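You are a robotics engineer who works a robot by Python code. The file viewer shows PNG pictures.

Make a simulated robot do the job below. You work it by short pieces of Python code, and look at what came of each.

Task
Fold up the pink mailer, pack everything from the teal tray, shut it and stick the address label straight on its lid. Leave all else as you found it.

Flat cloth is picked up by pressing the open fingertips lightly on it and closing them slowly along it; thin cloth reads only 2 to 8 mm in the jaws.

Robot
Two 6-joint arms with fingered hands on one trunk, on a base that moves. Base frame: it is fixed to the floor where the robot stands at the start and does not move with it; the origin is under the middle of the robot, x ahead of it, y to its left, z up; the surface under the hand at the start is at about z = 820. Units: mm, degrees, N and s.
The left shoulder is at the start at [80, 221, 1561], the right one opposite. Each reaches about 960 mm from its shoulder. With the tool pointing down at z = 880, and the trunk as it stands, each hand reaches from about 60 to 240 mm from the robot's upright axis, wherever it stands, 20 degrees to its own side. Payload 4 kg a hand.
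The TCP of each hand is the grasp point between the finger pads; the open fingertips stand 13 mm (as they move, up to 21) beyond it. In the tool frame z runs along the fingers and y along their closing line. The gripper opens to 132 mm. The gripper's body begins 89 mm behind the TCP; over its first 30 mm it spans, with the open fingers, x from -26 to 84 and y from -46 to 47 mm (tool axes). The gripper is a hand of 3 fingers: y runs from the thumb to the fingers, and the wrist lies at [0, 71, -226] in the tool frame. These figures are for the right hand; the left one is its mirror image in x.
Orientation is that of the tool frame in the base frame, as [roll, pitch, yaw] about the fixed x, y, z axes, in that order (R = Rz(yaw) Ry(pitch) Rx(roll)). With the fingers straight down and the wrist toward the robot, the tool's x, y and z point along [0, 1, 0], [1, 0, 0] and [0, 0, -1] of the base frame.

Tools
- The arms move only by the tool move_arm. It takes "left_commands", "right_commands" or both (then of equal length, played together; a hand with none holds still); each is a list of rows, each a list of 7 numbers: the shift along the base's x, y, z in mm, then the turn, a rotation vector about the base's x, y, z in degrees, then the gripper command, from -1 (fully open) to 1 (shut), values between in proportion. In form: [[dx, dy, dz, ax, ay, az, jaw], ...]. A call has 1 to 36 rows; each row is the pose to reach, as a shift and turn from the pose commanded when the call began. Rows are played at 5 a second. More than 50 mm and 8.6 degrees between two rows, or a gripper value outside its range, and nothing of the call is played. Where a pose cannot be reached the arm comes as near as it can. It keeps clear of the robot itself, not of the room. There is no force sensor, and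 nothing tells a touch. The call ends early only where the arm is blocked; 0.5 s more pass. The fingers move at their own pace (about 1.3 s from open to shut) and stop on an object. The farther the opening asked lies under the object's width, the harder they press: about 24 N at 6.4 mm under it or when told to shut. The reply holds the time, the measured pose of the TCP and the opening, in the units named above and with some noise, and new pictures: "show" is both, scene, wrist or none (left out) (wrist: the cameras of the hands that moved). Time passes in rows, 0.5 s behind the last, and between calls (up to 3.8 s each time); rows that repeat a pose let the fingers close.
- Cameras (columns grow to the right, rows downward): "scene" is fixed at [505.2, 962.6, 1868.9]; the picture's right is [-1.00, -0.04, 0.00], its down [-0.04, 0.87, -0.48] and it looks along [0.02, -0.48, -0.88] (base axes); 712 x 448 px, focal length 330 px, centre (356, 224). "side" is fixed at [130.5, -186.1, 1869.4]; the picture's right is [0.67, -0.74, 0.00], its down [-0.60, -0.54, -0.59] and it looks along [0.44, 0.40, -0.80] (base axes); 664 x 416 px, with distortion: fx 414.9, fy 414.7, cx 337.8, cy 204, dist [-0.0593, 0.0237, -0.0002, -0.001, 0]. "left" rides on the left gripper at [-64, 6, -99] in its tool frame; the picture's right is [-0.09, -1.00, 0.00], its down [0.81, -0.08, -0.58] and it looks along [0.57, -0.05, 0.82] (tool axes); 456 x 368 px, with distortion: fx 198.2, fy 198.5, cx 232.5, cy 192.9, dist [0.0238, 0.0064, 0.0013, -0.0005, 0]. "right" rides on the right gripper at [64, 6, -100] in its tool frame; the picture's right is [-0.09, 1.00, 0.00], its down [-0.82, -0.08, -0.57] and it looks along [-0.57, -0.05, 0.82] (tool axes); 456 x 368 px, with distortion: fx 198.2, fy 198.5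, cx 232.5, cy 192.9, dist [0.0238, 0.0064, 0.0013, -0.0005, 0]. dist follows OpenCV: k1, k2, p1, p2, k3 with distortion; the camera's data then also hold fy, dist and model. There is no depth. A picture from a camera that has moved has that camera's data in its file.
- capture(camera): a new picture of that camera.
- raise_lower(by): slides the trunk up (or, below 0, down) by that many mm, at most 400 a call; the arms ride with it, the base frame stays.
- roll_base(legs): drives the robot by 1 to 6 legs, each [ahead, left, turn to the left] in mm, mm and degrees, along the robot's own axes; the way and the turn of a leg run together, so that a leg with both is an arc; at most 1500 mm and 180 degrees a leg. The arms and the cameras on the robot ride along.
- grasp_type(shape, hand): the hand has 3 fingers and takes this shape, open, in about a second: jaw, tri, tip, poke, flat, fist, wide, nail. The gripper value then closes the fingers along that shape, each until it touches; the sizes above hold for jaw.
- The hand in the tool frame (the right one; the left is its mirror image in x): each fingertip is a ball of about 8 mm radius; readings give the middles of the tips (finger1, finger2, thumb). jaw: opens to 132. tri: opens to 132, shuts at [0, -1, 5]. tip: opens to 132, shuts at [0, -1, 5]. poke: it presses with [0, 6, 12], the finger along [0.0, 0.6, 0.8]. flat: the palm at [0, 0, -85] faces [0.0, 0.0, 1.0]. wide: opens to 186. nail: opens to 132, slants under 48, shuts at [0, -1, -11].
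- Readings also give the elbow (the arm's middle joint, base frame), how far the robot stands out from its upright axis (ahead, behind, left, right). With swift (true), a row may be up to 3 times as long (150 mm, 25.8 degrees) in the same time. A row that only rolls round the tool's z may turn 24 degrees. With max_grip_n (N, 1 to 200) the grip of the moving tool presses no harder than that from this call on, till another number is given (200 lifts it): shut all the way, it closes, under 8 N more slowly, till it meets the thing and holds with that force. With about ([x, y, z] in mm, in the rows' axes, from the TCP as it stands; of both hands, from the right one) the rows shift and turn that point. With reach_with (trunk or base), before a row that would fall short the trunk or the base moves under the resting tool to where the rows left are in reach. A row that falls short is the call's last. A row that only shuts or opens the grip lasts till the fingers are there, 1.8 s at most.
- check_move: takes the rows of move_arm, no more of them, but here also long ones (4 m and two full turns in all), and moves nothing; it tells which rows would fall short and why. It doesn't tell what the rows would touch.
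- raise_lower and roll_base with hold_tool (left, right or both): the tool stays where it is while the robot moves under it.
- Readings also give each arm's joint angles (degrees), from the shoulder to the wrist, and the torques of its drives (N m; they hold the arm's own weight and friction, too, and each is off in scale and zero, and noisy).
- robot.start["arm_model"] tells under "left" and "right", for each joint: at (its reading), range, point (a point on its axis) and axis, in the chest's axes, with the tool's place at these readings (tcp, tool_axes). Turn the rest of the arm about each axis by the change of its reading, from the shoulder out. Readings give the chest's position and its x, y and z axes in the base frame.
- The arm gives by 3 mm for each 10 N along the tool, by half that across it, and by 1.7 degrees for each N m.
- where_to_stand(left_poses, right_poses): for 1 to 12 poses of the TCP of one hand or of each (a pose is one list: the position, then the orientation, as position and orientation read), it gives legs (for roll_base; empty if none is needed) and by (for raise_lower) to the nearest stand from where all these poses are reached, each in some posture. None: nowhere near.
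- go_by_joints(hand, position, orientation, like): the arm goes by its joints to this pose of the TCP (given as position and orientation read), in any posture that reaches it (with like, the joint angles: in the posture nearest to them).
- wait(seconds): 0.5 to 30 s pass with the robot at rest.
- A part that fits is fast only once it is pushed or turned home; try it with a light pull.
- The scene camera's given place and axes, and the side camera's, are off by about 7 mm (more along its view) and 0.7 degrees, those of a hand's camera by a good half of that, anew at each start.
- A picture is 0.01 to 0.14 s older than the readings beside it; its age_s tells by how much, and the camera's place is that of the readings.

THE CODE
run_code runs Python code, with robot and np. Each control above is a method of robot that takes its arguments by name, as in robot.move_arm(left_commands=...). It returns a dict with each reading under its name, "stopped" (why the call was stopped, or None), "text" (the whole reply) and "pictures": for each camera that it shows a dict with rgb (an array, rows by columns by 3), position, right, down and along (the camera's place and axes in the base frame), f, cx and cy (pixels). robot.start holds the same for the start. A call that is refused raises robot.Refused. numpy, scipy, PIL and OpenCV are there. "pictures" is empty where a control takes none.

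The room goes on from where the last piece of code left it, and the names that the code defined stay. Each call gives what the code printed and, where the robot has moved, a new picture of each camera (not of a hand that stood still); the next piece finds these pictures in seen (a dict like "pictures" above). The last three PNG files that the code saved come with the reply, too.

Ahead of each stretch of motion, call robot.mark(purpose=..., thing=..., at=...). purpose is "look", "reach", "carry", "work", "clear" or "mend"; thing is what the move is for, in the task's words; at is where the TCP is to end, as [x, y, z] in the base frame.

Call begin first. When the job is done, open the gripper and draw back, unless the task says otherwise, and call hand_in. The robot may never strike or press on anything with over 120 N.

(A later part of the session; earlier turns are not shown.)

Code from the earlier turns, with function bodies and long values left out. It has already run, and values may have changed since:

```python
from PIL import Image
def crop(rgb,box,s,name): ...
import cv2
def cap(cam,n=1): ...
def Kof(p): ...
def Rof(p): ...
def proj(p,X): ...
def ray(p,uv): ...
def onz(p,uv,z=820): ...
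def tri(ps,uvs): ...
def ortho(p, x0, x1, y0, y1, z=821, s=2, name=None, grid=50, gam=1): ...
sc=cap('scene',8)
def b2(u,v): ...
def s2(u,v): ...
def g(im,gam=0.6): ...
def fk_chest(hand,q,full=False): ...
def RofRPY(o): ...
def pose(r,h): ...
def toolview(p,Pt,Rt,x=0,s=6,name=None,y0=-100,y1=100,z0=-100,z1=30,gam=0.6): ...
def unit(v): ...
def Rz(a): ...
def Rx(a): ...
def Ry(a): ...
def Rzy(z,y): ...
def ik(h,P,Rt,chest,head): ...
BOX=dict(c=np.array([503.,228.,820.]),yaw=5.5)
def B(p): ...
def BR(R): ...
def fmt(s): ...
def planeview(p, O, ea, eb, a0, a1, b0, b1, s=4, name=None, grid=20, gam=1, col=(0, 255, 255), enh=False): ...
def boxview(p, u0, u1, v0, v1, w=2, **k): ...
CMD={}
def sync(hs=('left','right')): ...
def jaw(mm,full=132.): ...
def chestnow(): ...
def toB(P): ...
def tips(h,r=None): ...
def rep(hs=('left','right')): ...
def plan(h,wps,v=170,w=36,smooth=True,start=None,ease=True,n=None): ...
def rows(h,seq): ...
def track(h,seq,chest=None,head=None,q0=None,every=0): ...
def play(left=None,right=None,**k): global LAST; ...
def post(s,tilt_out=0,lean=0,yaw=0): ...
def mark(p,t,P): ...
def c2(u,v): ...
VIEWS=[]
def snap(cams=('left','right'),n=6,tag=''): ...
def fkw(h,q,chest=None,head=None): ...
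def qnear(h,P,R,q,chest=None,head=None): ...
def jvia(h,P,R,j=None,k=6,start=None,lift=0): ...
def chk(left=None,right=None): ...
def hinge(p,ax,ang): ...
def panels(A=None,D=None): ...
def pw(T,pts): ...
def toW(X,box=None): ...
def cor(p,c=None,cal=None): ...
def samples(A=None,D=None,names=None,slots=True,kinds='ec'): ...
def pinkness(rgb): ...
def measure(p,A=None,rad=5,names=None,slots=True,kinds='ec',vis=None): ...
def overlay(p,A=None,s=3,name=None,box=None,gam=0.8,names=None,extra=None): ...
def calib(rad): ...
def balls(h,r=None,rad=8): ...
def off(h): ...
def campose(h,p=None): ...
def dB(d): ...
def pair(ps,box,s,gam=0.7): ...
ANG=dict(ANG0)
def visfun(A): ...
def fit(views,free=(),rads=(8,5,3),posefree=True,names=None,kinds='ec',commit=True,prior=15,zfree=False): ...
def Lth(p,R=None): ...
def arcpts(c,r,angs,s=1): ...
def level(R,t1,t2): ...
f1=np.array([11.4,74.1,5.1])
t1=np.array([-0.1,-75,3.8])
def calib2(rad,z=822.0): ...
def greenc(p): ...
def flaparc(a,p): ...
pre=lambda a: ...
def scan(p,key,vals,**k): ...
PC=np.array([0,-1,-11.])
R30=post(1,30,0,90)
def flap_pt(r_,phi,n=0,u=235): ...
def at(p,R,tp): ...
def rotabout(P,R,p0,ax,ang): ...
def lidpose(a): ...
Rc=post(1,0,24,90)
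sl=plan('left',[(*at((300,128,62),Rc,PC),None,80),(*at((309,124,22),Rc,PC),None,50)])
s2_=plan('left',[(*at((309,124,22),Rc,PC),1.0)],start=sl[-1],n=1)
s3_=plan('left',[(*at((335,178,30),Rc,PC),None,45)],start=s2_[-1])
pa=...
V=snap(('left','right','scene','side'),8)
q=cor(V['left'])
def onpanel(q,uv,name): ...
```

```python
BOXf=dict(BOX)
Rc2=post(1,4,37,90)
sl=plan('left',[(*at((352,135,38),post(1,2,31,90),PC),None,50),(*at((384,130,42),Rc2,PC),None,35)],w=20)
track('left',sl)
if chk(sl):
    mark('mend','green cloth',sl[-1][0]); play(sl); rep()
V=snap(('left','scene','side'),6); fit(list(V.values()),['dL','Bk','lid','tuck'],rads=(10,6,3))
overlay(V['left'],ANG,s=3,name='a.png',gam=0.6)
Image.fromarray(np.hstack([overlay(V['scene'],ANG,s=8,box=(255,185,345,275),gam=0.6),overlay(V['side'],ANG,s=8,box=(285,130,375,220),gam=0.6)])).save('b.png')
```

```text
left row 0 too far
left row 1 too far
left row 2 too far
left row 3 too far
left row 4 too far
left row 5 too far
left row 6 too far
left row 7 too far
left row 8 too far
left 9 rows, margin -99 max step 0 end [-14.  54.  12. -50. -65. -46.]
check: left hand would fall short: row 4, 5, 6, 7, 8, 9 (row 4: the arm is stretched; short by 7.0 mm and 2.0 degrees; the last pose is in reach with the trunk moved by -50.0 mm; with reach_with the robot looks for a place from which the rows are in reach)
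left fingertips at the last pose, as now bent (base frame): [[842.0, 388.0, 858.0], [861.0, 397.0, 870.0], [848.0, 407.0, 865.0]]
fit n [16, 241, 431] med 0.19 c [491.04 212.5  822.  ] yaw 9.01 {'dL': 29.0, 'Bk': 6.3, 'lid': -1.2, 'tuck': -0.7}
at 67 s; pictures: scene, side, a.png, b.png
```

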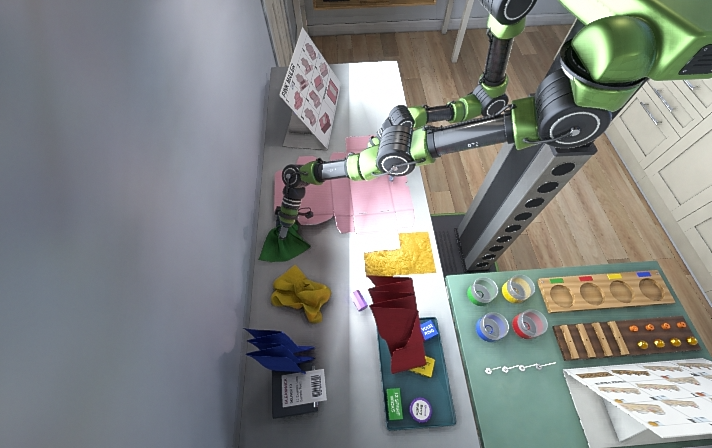

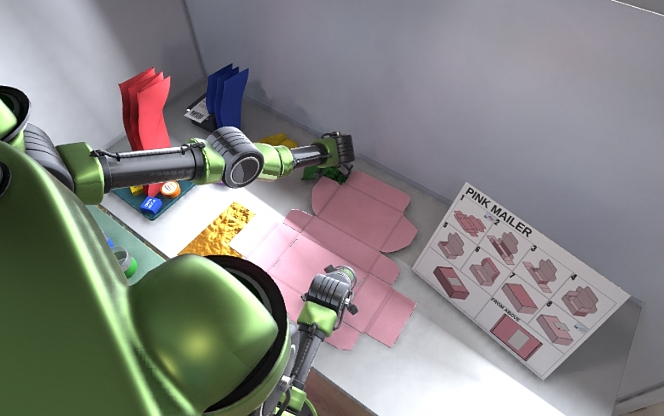

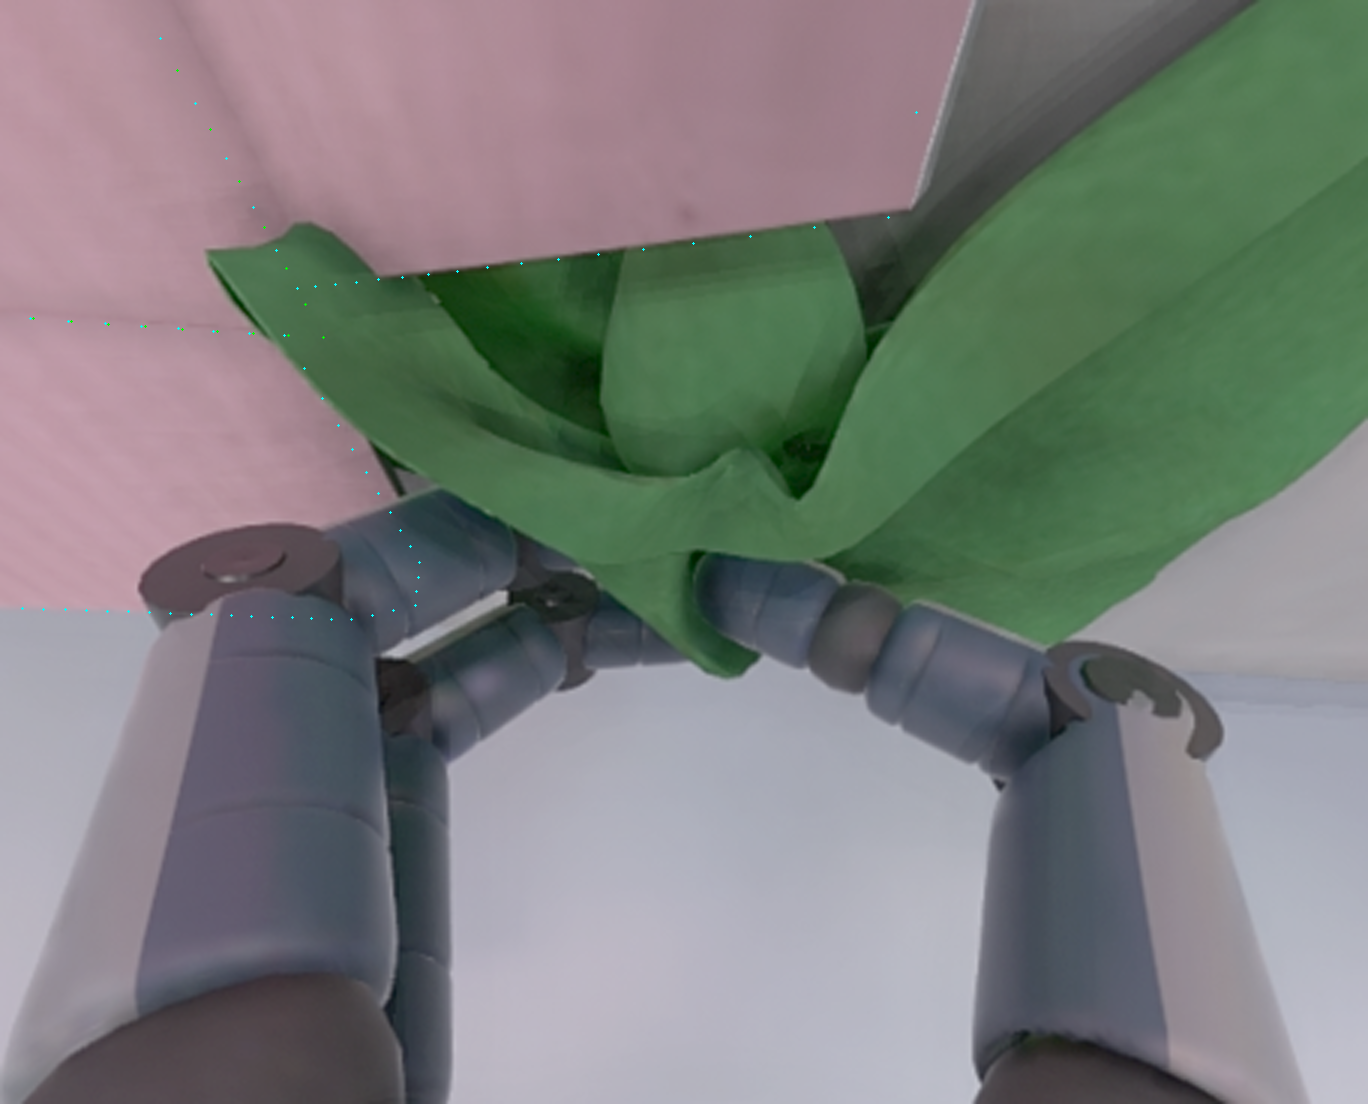

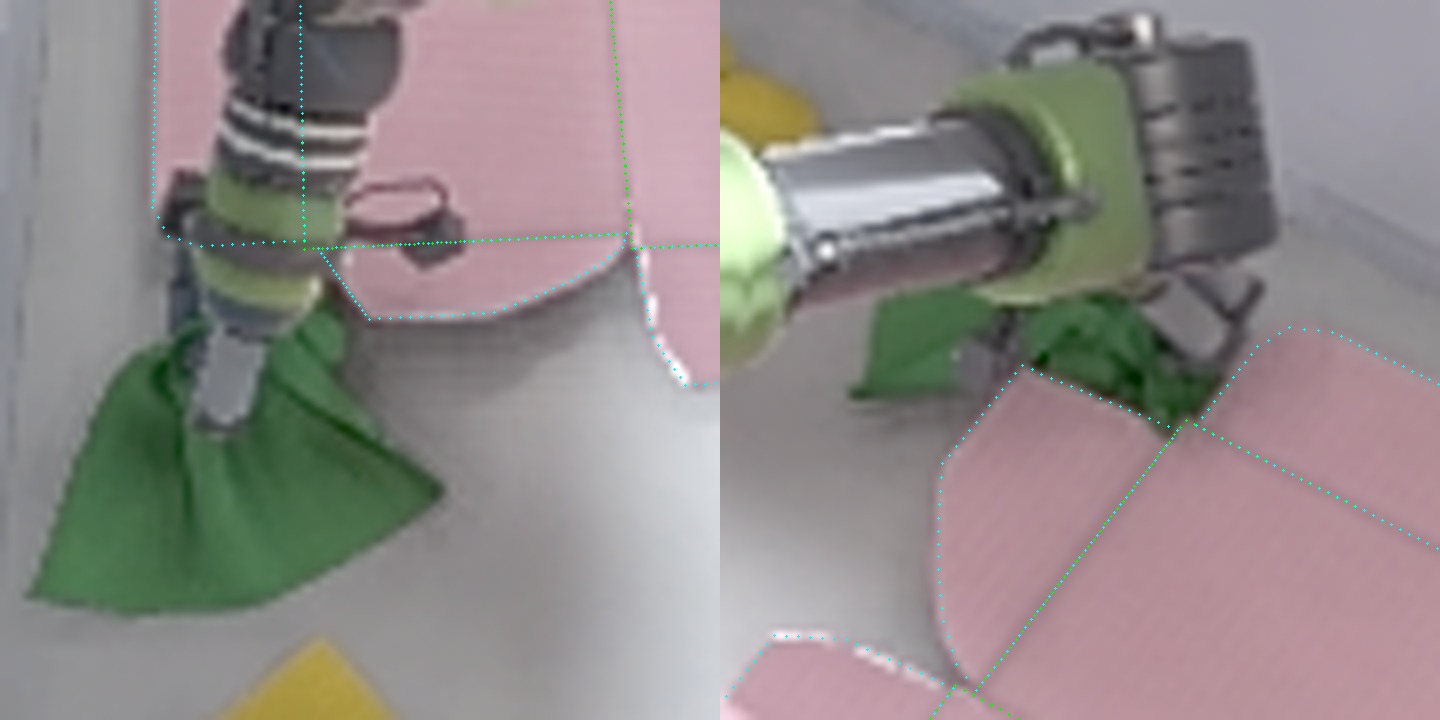

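```python
mark('mend','green cloth',sl[-1][0])
LAST=robot.raise_lower(by=-70,hold_tool='both'); rep()
track('left',sl)
if chk(sl):
    play(sl); rep()
V=snap(('left','scene','side'),6); fit(list(V.values()),['dL','Bk','lid','tuck'],rads=(10,6,3))
overlay(V['left'],ANG,s=3,name='a.png',gam=0.6)
Image.fromarray(np.hstack([overlay(V['scene'],ANG,s=8,box=(255,185,345,275),gam=0.6),overlay(V['side'],ANG,s=8,box=(285,130,375,220),gam=0.6)])).save('b.png')
```

```text
t 68.3 stopped None chest [47.6, 200.9, 1411.9]
left tcpB [343.8 156.3  17.5] err [-0.2 -0.4 -2.5] [-0.1  0.2 -0.5] open 1.4 nail
   tips tool [[-11.7, 11.0, -12.8], [12.0, 5.1, -10.6], [0.0, -7.3, -13.4]] 
   tips box [[327.3, 146.2, 24.5], [350.2, 150.8, 32.0], [338.8, 163.9, 29.7]]
   q [-13.8, 53.8, 0.0, 12.4, -50.3, -65.3, -45.5] tau [-0.82, 23.68, -1.54, 6.36, -0.8, 0.0, -0.05]
right tcpB [-34.6 -44.5  18.1] err [ 1.4 -0.9  6.5] [ 0.4 -0.5  0.1] open 97.9 jaw
   tips tool [[12.5, 58.0, 5.2], [-11.8, 57.1, 5.2], [-0.1, -59.6, 3.5]] 
   tips box [[-93.2, -36.4, 10.6], [-85.5, -15.7, 20.8], [22.7, -60.2, 12.4]]
   q [-14.5, -19.1, 0.0, 115.8, -0.1, -52.9, -142.4] tau [-0.98, -2.03, 0.36, 2.13, -0.67, -1.3, -0.3]
left row 0 too far
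left row 1 too far
left row 2 too far
left row 3 too far
left row 4 too far
left row 5 too far
left row 6 too far
left row 7 too far
left row 8 too far
left 9 rows, margin -99 max step 0 end [-14.  54.  12. -50. -65. -46.]
check: left hand would fall short: row 5, 6, 7, 8, 9 (row 5: the arm is stretched; short by 8.0 mm and 1.0 degrees; the last pose is in reach with the trunk moved by -50.0 mm; with reach_with the robot looks for a place from which the rows are in reach)
left fingertips at the last pose, as now bent (base frame): [[840.0, 387.0, 858.0], [859.0, 397.0, 871.0], [846.0, 407.0, 865.0]]
fit n [17, 244, 442] med 0.22 c [491.05 212.55 822.  ] yaw 9.02 {'dL': 28.8, 'Bk': 6.4, 'lid': -1.3, 'tuck': -0.7}
at 68 s; pictures: scene, side, a.png, b.png
```

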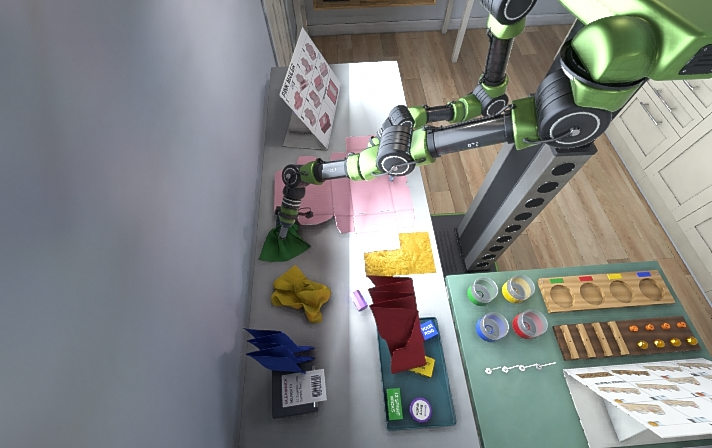

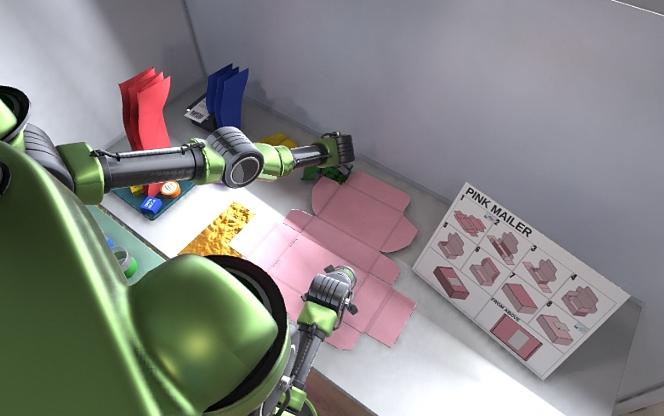

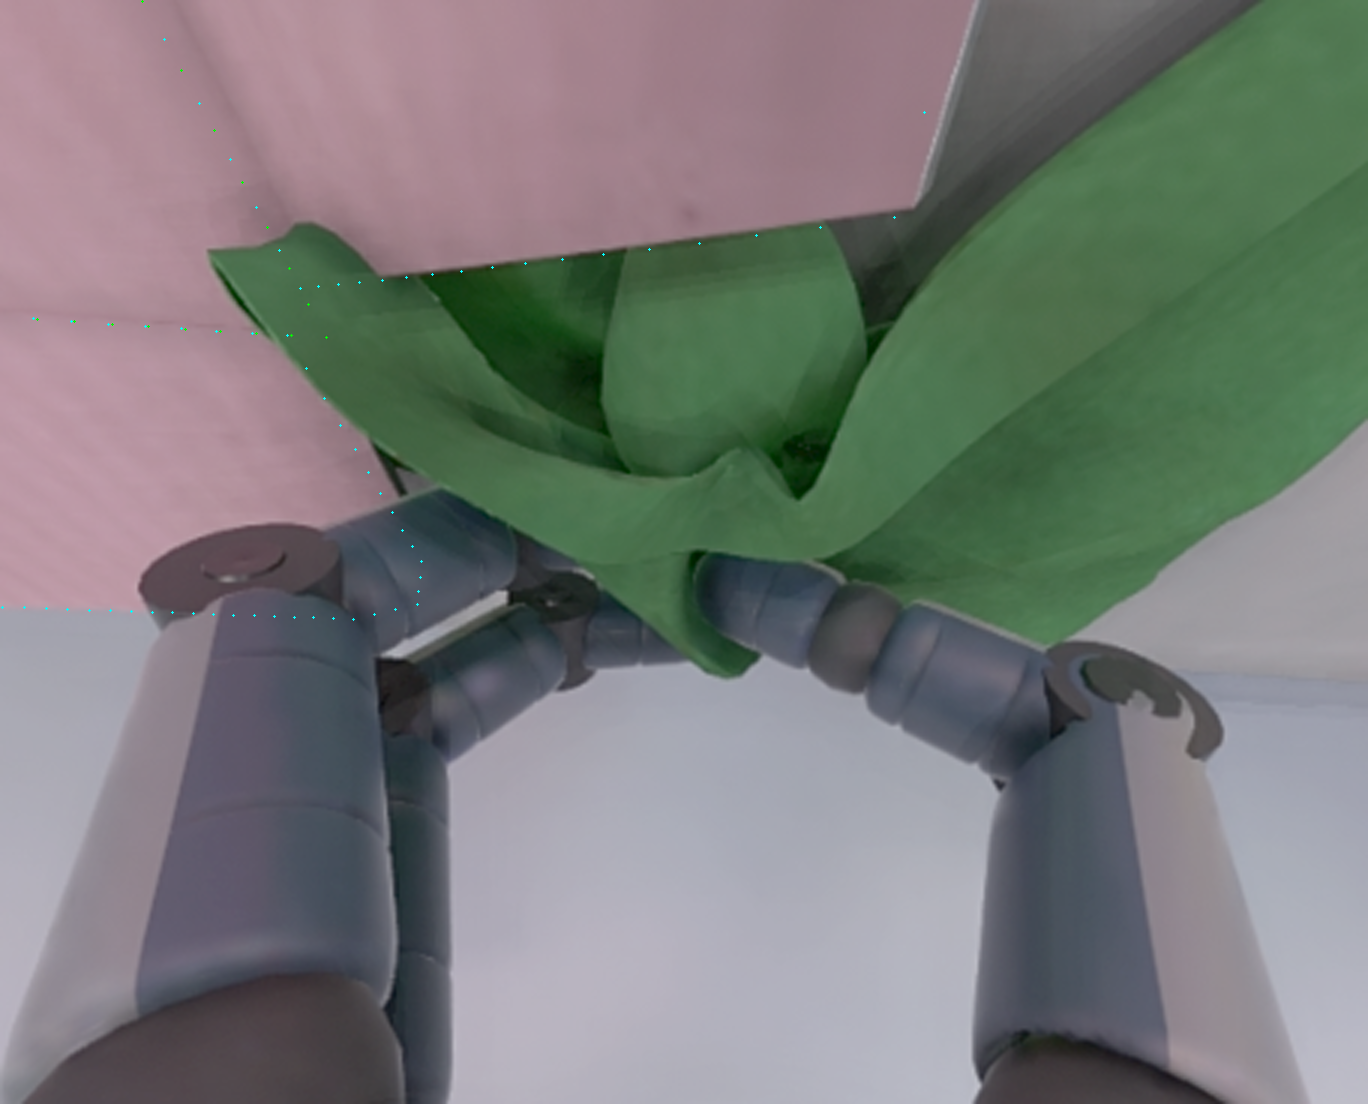

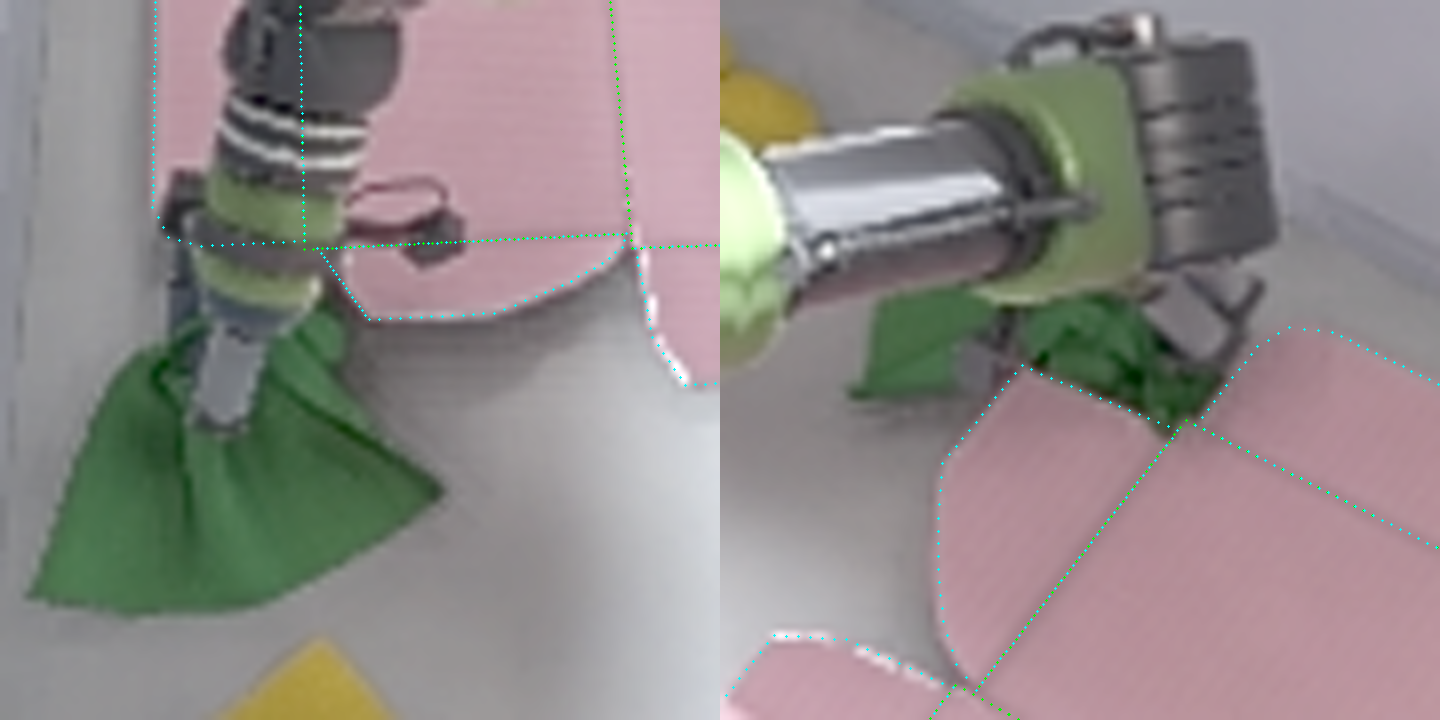

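```python
print(LAST['text'])
```

```text
t: 68.3
left_position: [806.1, 420.7, 839.5]
left_orientation: [179.9, -23.8, 5.8]
left_opening: 1.4
left_shape: nail
left_fingertips: [[-11.7, 11.0, -12.8], [12.0, 5.1, -10.6], [0.0, -7.3, -13.4]]
left_joint angles: [-13.8, 53.8, 0.0, 12.4, -50.3, -65.3, -45.5]
left_joint torques: [-0.82, 23.68, -1.54, 6.36, -0.8, 0.0, -0.05]
left_elbow: [426.6, 382.9, 1219.7]
left hand out of reach, approached as far as the arm can: row 1
right_position: [463.8, 163.1, 840.1]
right_orientation: [177.3, 25.0, -98.9]
right_opening: 97.9
right_shape: jaw
right_fingertips: [[12.5, 58.0, 5.2], [-11.8, 57.1, 5.2], [-0.1, -59.6, 3.5]]
right_joint angles: [-14.5, -19.1, 0.0, 115.8, -0.1, -52.9, -142.4]
right_joint torques: [-0.98, -2.03, 0.36, 2.13, -0.67, -1.3, -0.3]
right_elbow: [67.0, -39.2, 1045.3]
trunk travel left (down, up): [-664.0, 176.0]
robot x, y, heading: [44.7, 202.8, 5.7]
stands out: [796.0, 290.0, 307.0, 308.0]
chest position: [47.6, 200.9, 1411.9]
chest axes: [[0.995, 0.0994, -0.0019], [-0.0994, 0.995, 0.0001], [0.0019, 0.0001, 1.0]]
at 68 s; pictures: none, as the robot has not moved
```

```python
s1=plan('left',[(*at((338,128,40),post(1,2,33,90),PC),None,50)],w=20); track('left',s1)
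mark('mend','green cloth',at((384,126,42),Rc2,PC)[0])
if chk(s1):
    play(s1)
    LAST=robot.raise_lower(by=-70,hold_tool='both'); rep()
    sl=plan('left',[(*at((384,126,42),Rc2,PC),None,35)],w=20); track('left',sl)
    if chk(sl): play(sl); rep()
V=snap(('left','scene','side'),6); fit(list(V.values()),['dL','Bk','lid','tuck'],rads=(10,6,3))
overlay(V['left'],ANG,s=3,name='a.png',gam=0.6)
Image.fromarray(np.hstack([overlay(V['scene'],ANG,s=8,box=(255,185,345,275),gam=0.6),overlay(V['side'],ANG,s=8,box=(285,130,375,220),gam=0.6)])).save('b.png')
```

```text
left row 0 too far
left 5 rows, margin -99 max step 8.2 end [-17.  45.  29. -51. -69. -40.]
check: ok
t 71.5 stopped None chest [47.7, 201.9, 1342.1]
left tcpB [341.1 127.3  31. ] err [-2.9  0.6  0.2] [ 0.1 -0.  -0.5] open 1.1 nail
   tips tool [[-12.4, 9.6, -13.0], [12.0, 5.1, -10.6], [0.0, -7.3, -13.4]] 
   tips box [[323.6, 117.9, 35.5], [345.4, 122.6, 46.6], [333.9, 135.0, 42.0]]
   q [-17.1, 37.8, 0.0, 54.6, -47.3, -81.2, -54.5] tau [-1.6, 20.78, -1.44, 7.28, -0.66, 0.26, -0.05]
right tcpB [-34.8 -43.3  15.9] err [1.3 0.3 4.3] [ 0.3 -0.4  0.1] open 97.8 jaw
   tips tool [[11.5, 56.9, 4.7], [-11.8, 57.1, 5.2], [-0.1, -61.4, 2.6]] 
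   tips box [[-92.0, -34.8, 9.3], [-85.6, -14.5, 18.7], [24.2, -59.9, 10.9]]
   q [-14.5, -17.9, 0.0, 126.6, -0.1, -64.8, -142.3] tau [-0.77, -1.21, 0.49, 2.97, -0.67, -1.17, -0.39]
left 8 rows, margin 19.9 max step 4.5 end [-16.  49.  33. -49. -71. -43.]
check: ok
t 73.4 stopped None chest [47.4, 201.5, 1342.9]
left tcpB [387.3 125.1  31.5] err [-3.3  0.7 -1.8] [ 0.1  0.1 -0.3] open 1.0 nail
   tips tool [[-12.4, 9.6, -13.0], [12.0, 5.1, -10.6], [0.0, -7.3, -13.4]] 
   tips box [[369.6, 115.8, 35.1], [390.6, 121.0, 47.5], [379.3, 133.1, 41.7]]
   q [-15.7, 46.1, 0.0, 38.6, -48.7, -72.3, -46.0] tau [0.3, 25.82, -1.43, 9.08, -1.54, 0.9, 0.37]
right tcpB [-35.  -43.6  15.7] err [1.1 0.1 4.1] [ 0.4 -0.4 -0.2] open 98.8 jaw
   tips tool [[11.5, 57.7, 5.2], [-11.8, 57.1, 5.2], [-0.7, -62.4, 2.8]] 
   tips box [[-92.9, -34.3, 8.7], [-85.7, -14.5, 18.5], [25.0, -60.2, 10.7]]
   q [-14.5, -18.0, 0.0, 126.5, -0.3, -64.8, -142.0] tau [-0.98, -1.33, 0.31, 1.93, -0.53, -1.26, -0.42]
fit n [10, 222, 442] med 0.14 c [498.67 213.47 822.  ] yaw 6.50 {'dL': 29.7, 'Bk': 8.3, 'lid': -0.5, 'tuck': -2.7}
at 74 s; pictures: scene, left, side, a.png, b.png
```

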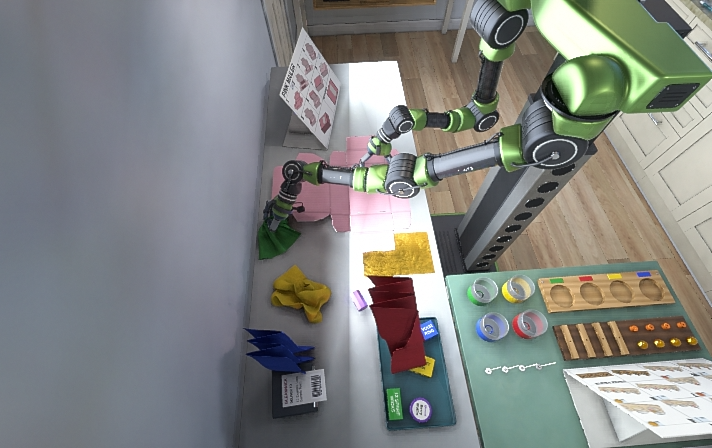

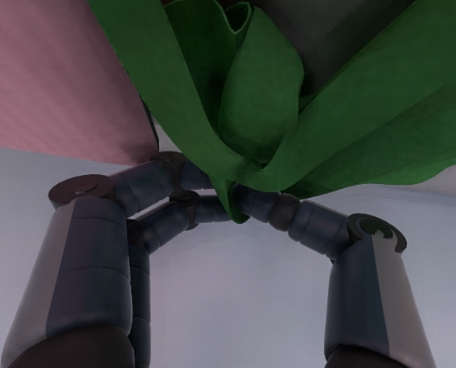

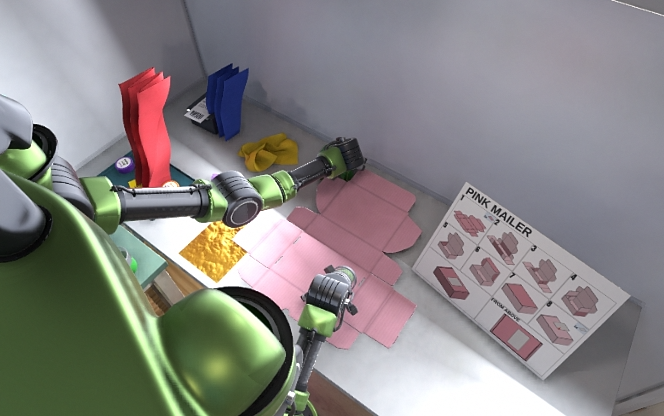

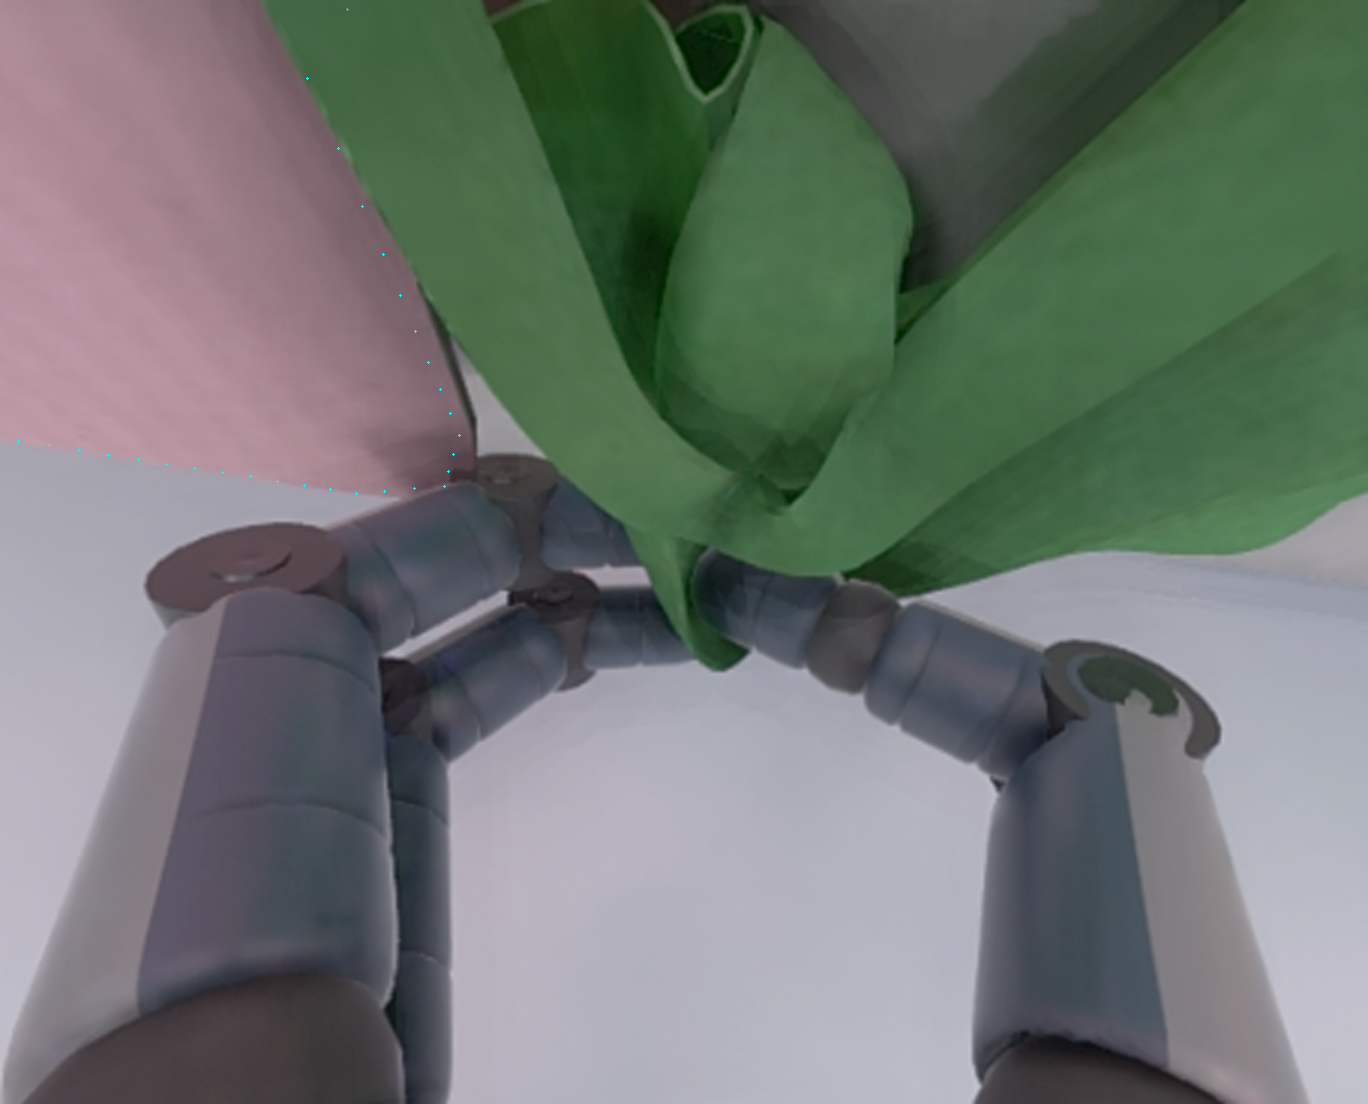

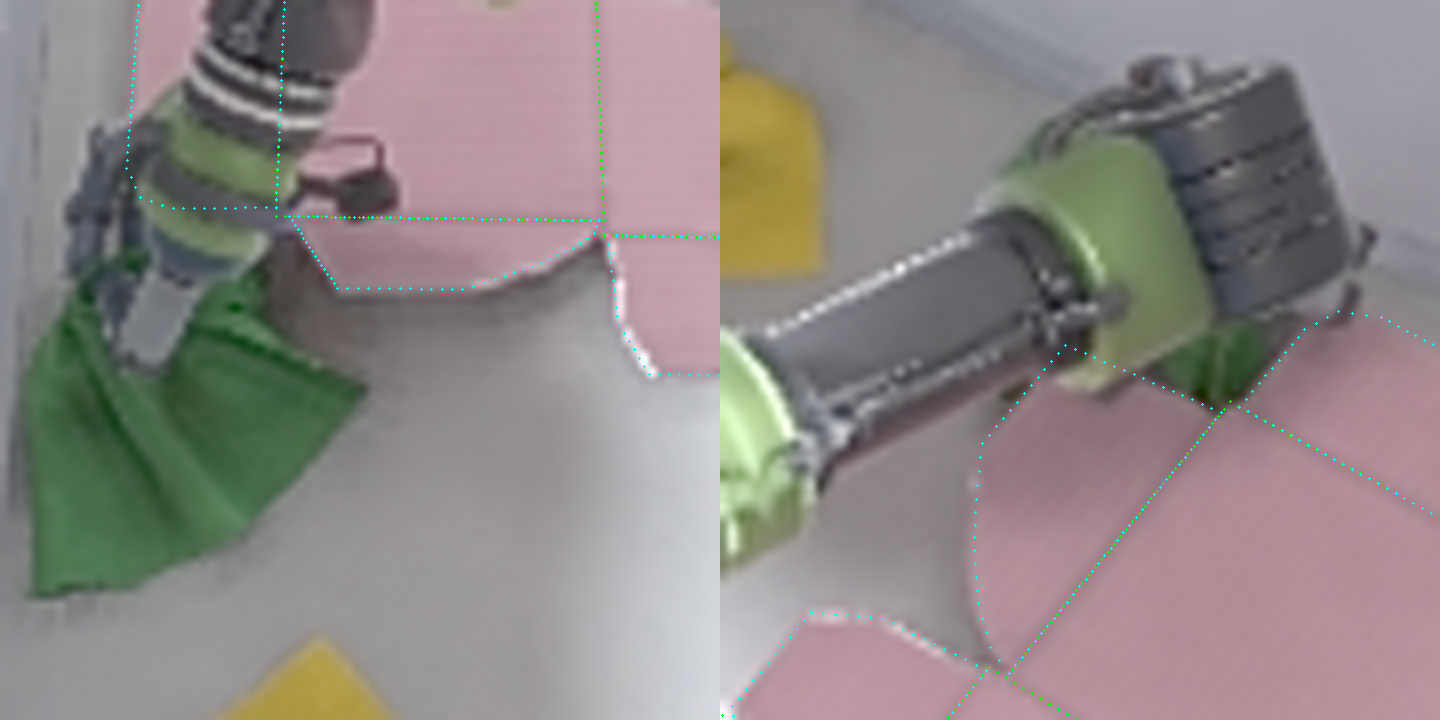

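```python
print(toB(tips('left').mean(0)))
RH3=level(BR(post(-1,25,0,165)),f1,t1); Ph6=B((58,40,9.0-11))-RH3@(f1+t1)/2
Pr=CMD['right'][0]
sl=plan('left',[(*at((348,150,42),post(1,6,30,90),PC),None,50)],w=20)
sr=plan('right',[(Pr+dB((0,0,2)),None,None,10),(Pr+dB((4,4,22)),None,None,60),(Ph6+dB((-6,-6,34)),RH3,-1,130),(Ph6+[0,0,13],RH3,None,60),(Ph6,RH3,None,25)])
track('left',sl); track('right',sr)
mark('mend','green cloth',at((305,215,30),post(1,10,20,90),PC)[0])
if chk(sl,sr):
    play(sl,sr); rep(); pa=cap('left',4)
    sl=plan('left',[(*at((325,180,36),post(1,8,25,90),PC),None,45),(*at((303,200,32),post(1,10,20,90),PC),None,40),(*at((303,218,30),post(1,10,20,90),PC),None,25)],w=20)
    if chk(sl): play(sl,max_grip_n=30); rep()
V=snap(('left','right','scene','side'),6); ANG.update(Bk=0,lid=3); fit(list(V.values()),['dL','Bk','lid','tuck'],rads=(14,10,6,3))
Image.fromarray(np.hstack([g(pa['rgb'],0.6),g(V['left']['rgb'],0.6)])).resize((1824,736)).save('a.png')
Image.fromarray(np.hstack([overlay(V['scene'],ANG,s=8,box=(255,185,345,275),gam=0.6),overlay(V['side'],ANG,s=8,box=(285,130,375,220),gam=0.6)])).save('b.png')
overlay(V['right'],ANG,s=3,name='c.png',gam=0.7)
```

```text
[366.36 139.82  41.43]
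left 4 rows, margin 21.7 max step 4.6 end [-14.  45.  43. -42. -75. -56.]
right 13 rows, margin 19.5 max step 5.0 end [ -24.    1.  106.   -7.  -64. -133.]
check: ok
t 77.1 stopped None chest [47.6, 200.3, 1342.1]
left tcpB [351.1 148.2  31.4] err [-2.4  0.2 -1.2] [-0.1  0.  -0.4] open 0.2 nail
   tips tool [[-10.9, 8.8, -12.7], [12.0, 5.1, -10.6], [0.2, -6.0, -13.8]] 
   tips box [[335.2, 140.2, 37.9], [356.1, 144.7, 47.0], [344.4, 155.5, 42.8]]
   q [-13.8, 43.3, 0.0, 46.6, -41.6, -76.4, -58.0] tau [-0.81, 23.16, -1.27, 7.56, -0.72, 0.37, -0.02]
right tcpB [59.5 43.  15.9] err [ 0.9 -0.3 11.5] [ 0.3 -0.6 -0.1] open 132.0 jaw
   tips tool [[12.0, 75.9, 5.5], [-12.1, 74.4, 4.2], [0.0, -75.2, 4.8]] 
   tips box [[-16.6, 52.7, 8.1], [-9.7, 73.0, 19.4], [132.9, 27.2, 9.3]]
   q [-23.9, 0.8, 0.0, 108.2, -7.2, -65.0, -133.2] tau [-0.5, 1.95, 0.13, -1.26, -0.58, -1.22, -0.37]
check: ok
t 80.0 stopped None chest [47.3, 200.2, 1341.6]
left tcpB [305.3 214.4  20.5] err [-1.5 -0.8  0.5] [ 0.1 -0.1 -0.4] open 0.1 nail
   tips tool [[-12.4, 8.3, -12.0], [12.0, 5.1, -10.6], [0.1, -4.2, -15.6]] 
   tips box [[289.5, 207.6, 28.8], [312.9, 211.8, 35.2], [300.0, 221.1, 34.2]]
   q [-6.7, 36.9, 0.0, 59.2, -32.9, -83.5, -73.9] tau [1.91, 19.73, -1.42, 7.69, -1.73, -0.05, -0.25]
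right tcpB [60.7 44.5 14.8] err [ 2.1  1.3 10.4] [ 0.7 -0.2  0.7] open 130.8 jaw
   tips tool [[11.8, 75.3, 5.2], [-12.1, 74.4, 4.2], [0.2, -75.8, 3.8]] 
   tips box [[-14.9, 53.2, 7.9], [-8.9, 73.5, 19.0], [134.7, 29.1, 8.4]]
   q [-23.7, 1.0, 0.0, 108.0, -6.1, -65.0, -134.2] tau [0.96, 0.93, 0.42, -1.02, -1.3, -2.0, -0.53]
fit n [36, 155, 378, 477] med 0.20 c [510.97 223.38 822.  ] yaw 12.36 {'dL': 28.5, 'Bk': 0.3, 'lid': 7.9, 'tuck': -1.2}
at 80 s; pictures: scene, right, left, side, a.png, b.png, c.png
```

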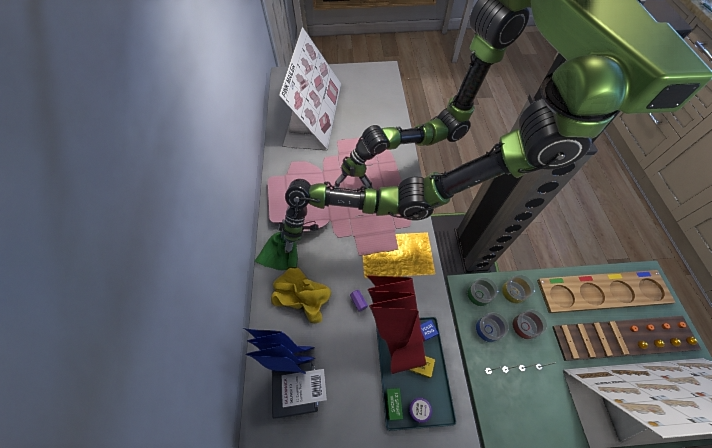

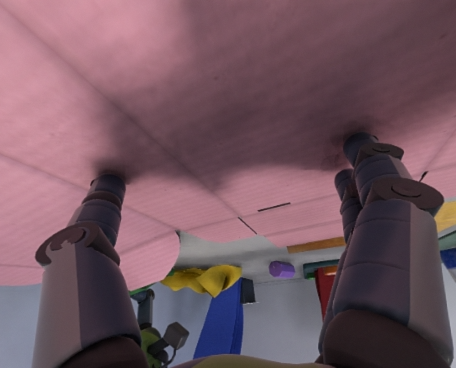

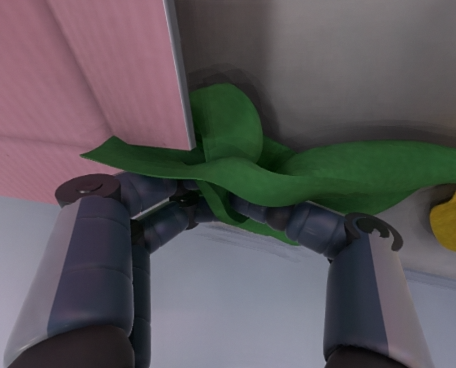

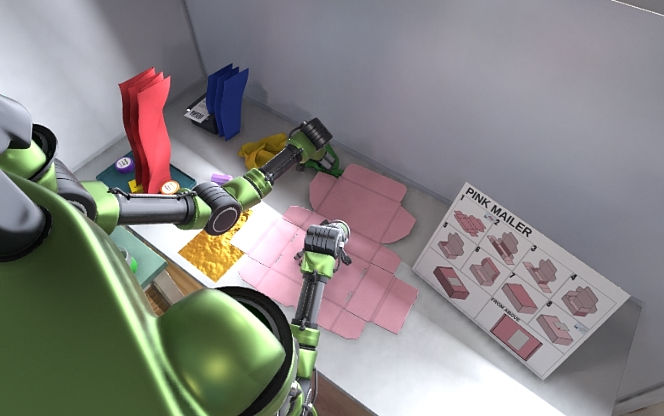

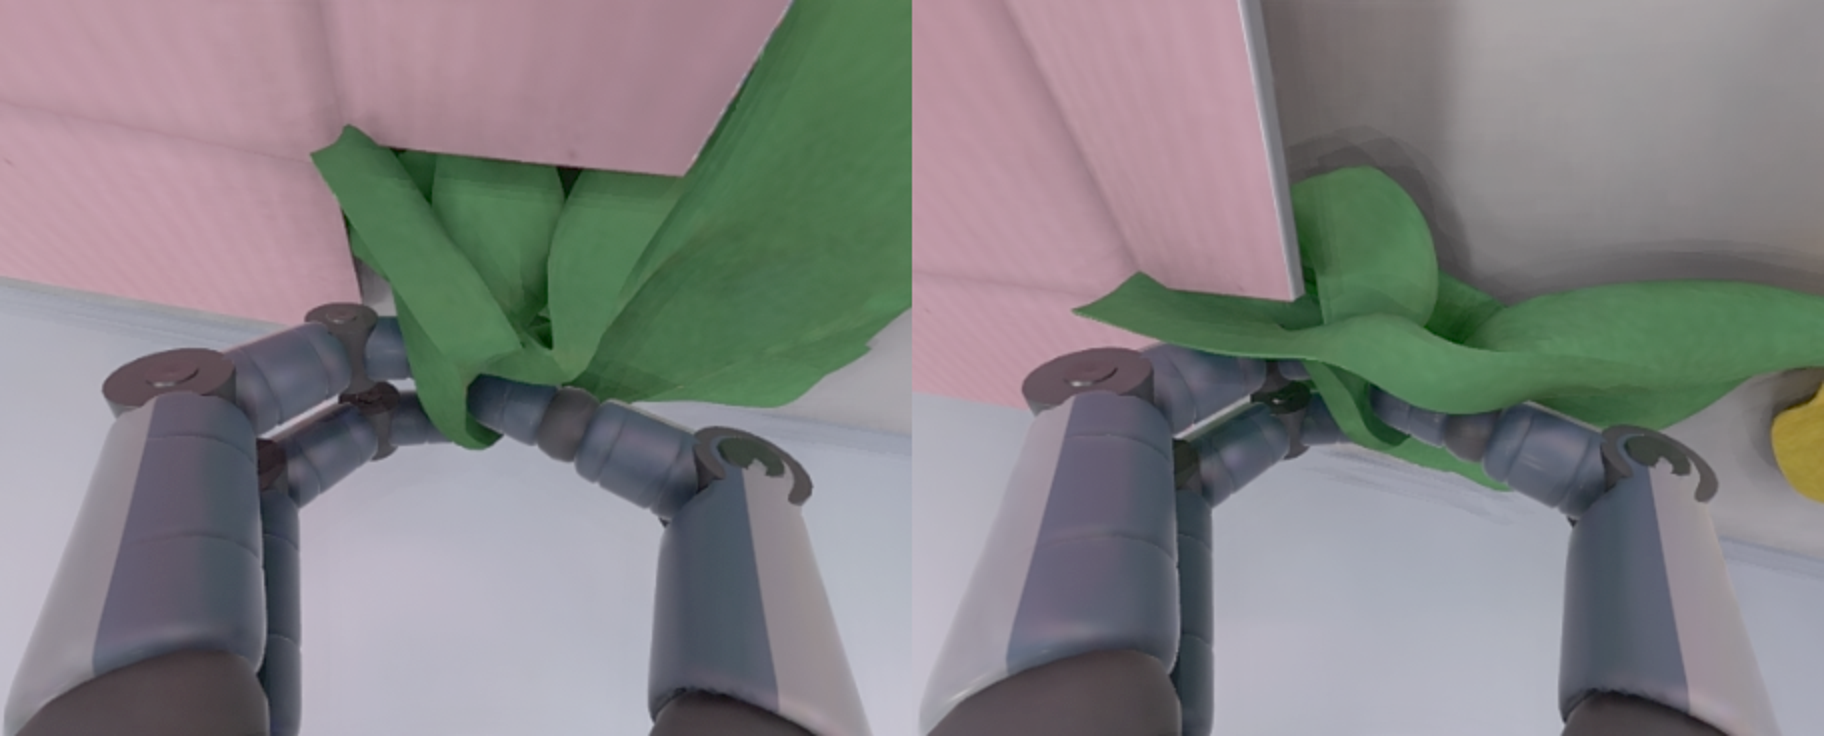

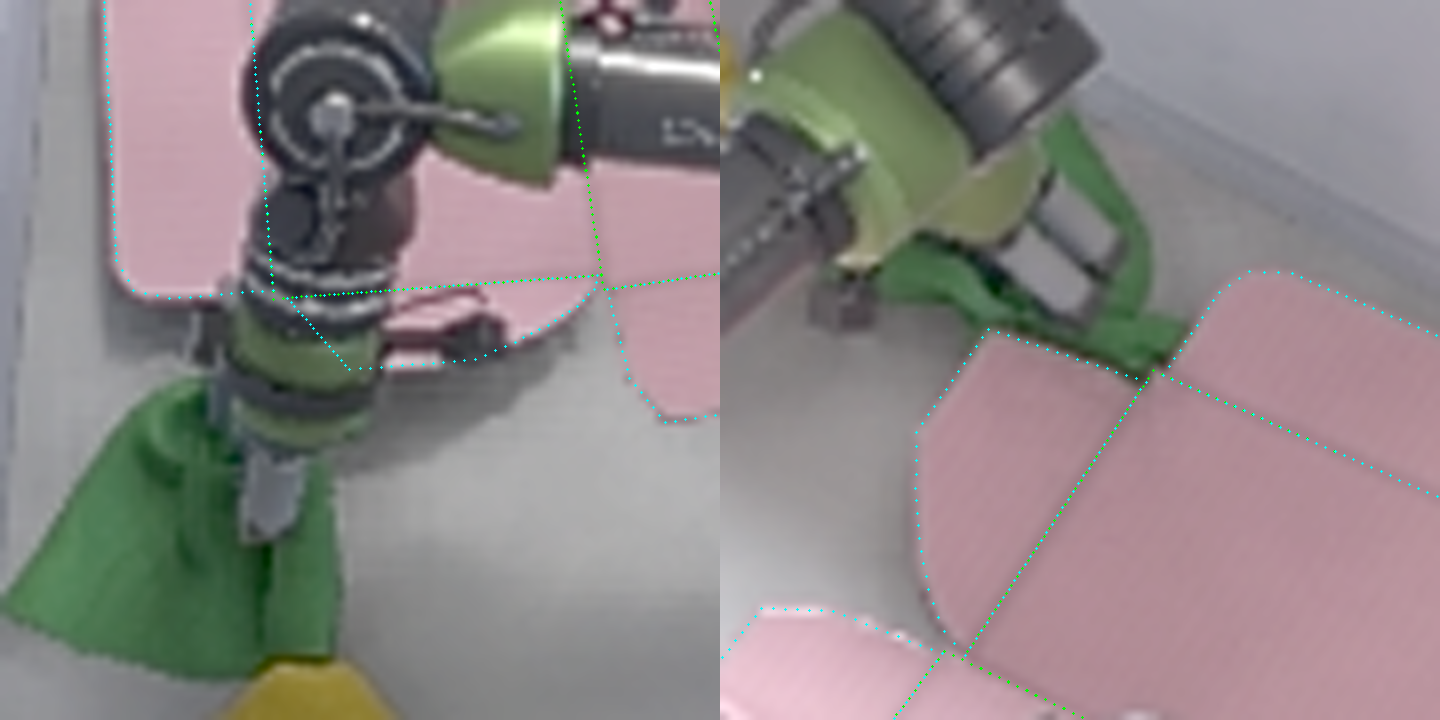

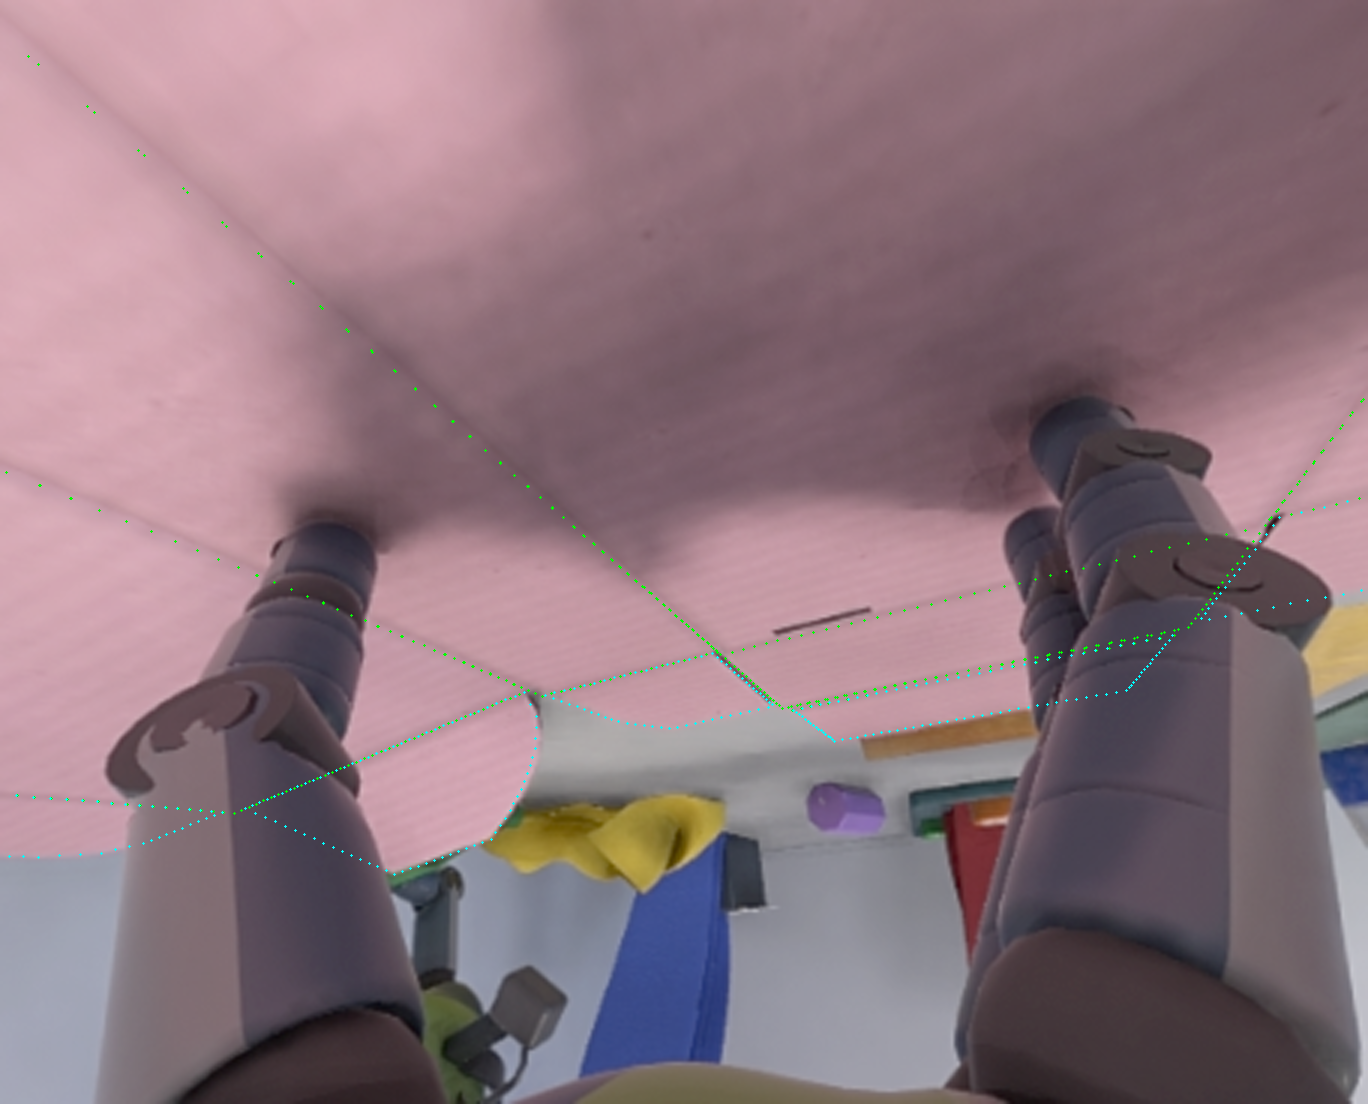

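```python
pb=cap('left',16); pb['cam']='left'
def zoom(rgb,box,s,gam=0.55):
    im=cv2.resize(g(rgb,gam)[box[1]:box[3],box[0]:box[2]],None,fx=s,fy=s,interpolation=cv2.INTER_LANCZOS4); return im
Image.fromarray(zoom(pb['rgb'],(55,105,215,205),10)).save('a.png')
Image.fromarray(zoom(pa['rgb'],(130,40,270,150),10)).save('b.png')
old=[p for p in VIEWS if p['cam']=='left']
Image.fromarray(np.hstack([zoom(old[i]['rgb'],(140,205,240,285),5) for i in (5,6,7)]+[zoom(old[8]['rgb'],(140,205,240,285),5)])).save('c.png'); print(len(old))
```

```text
26
at 80 s; pictures: a.png, b.png, c.png
```

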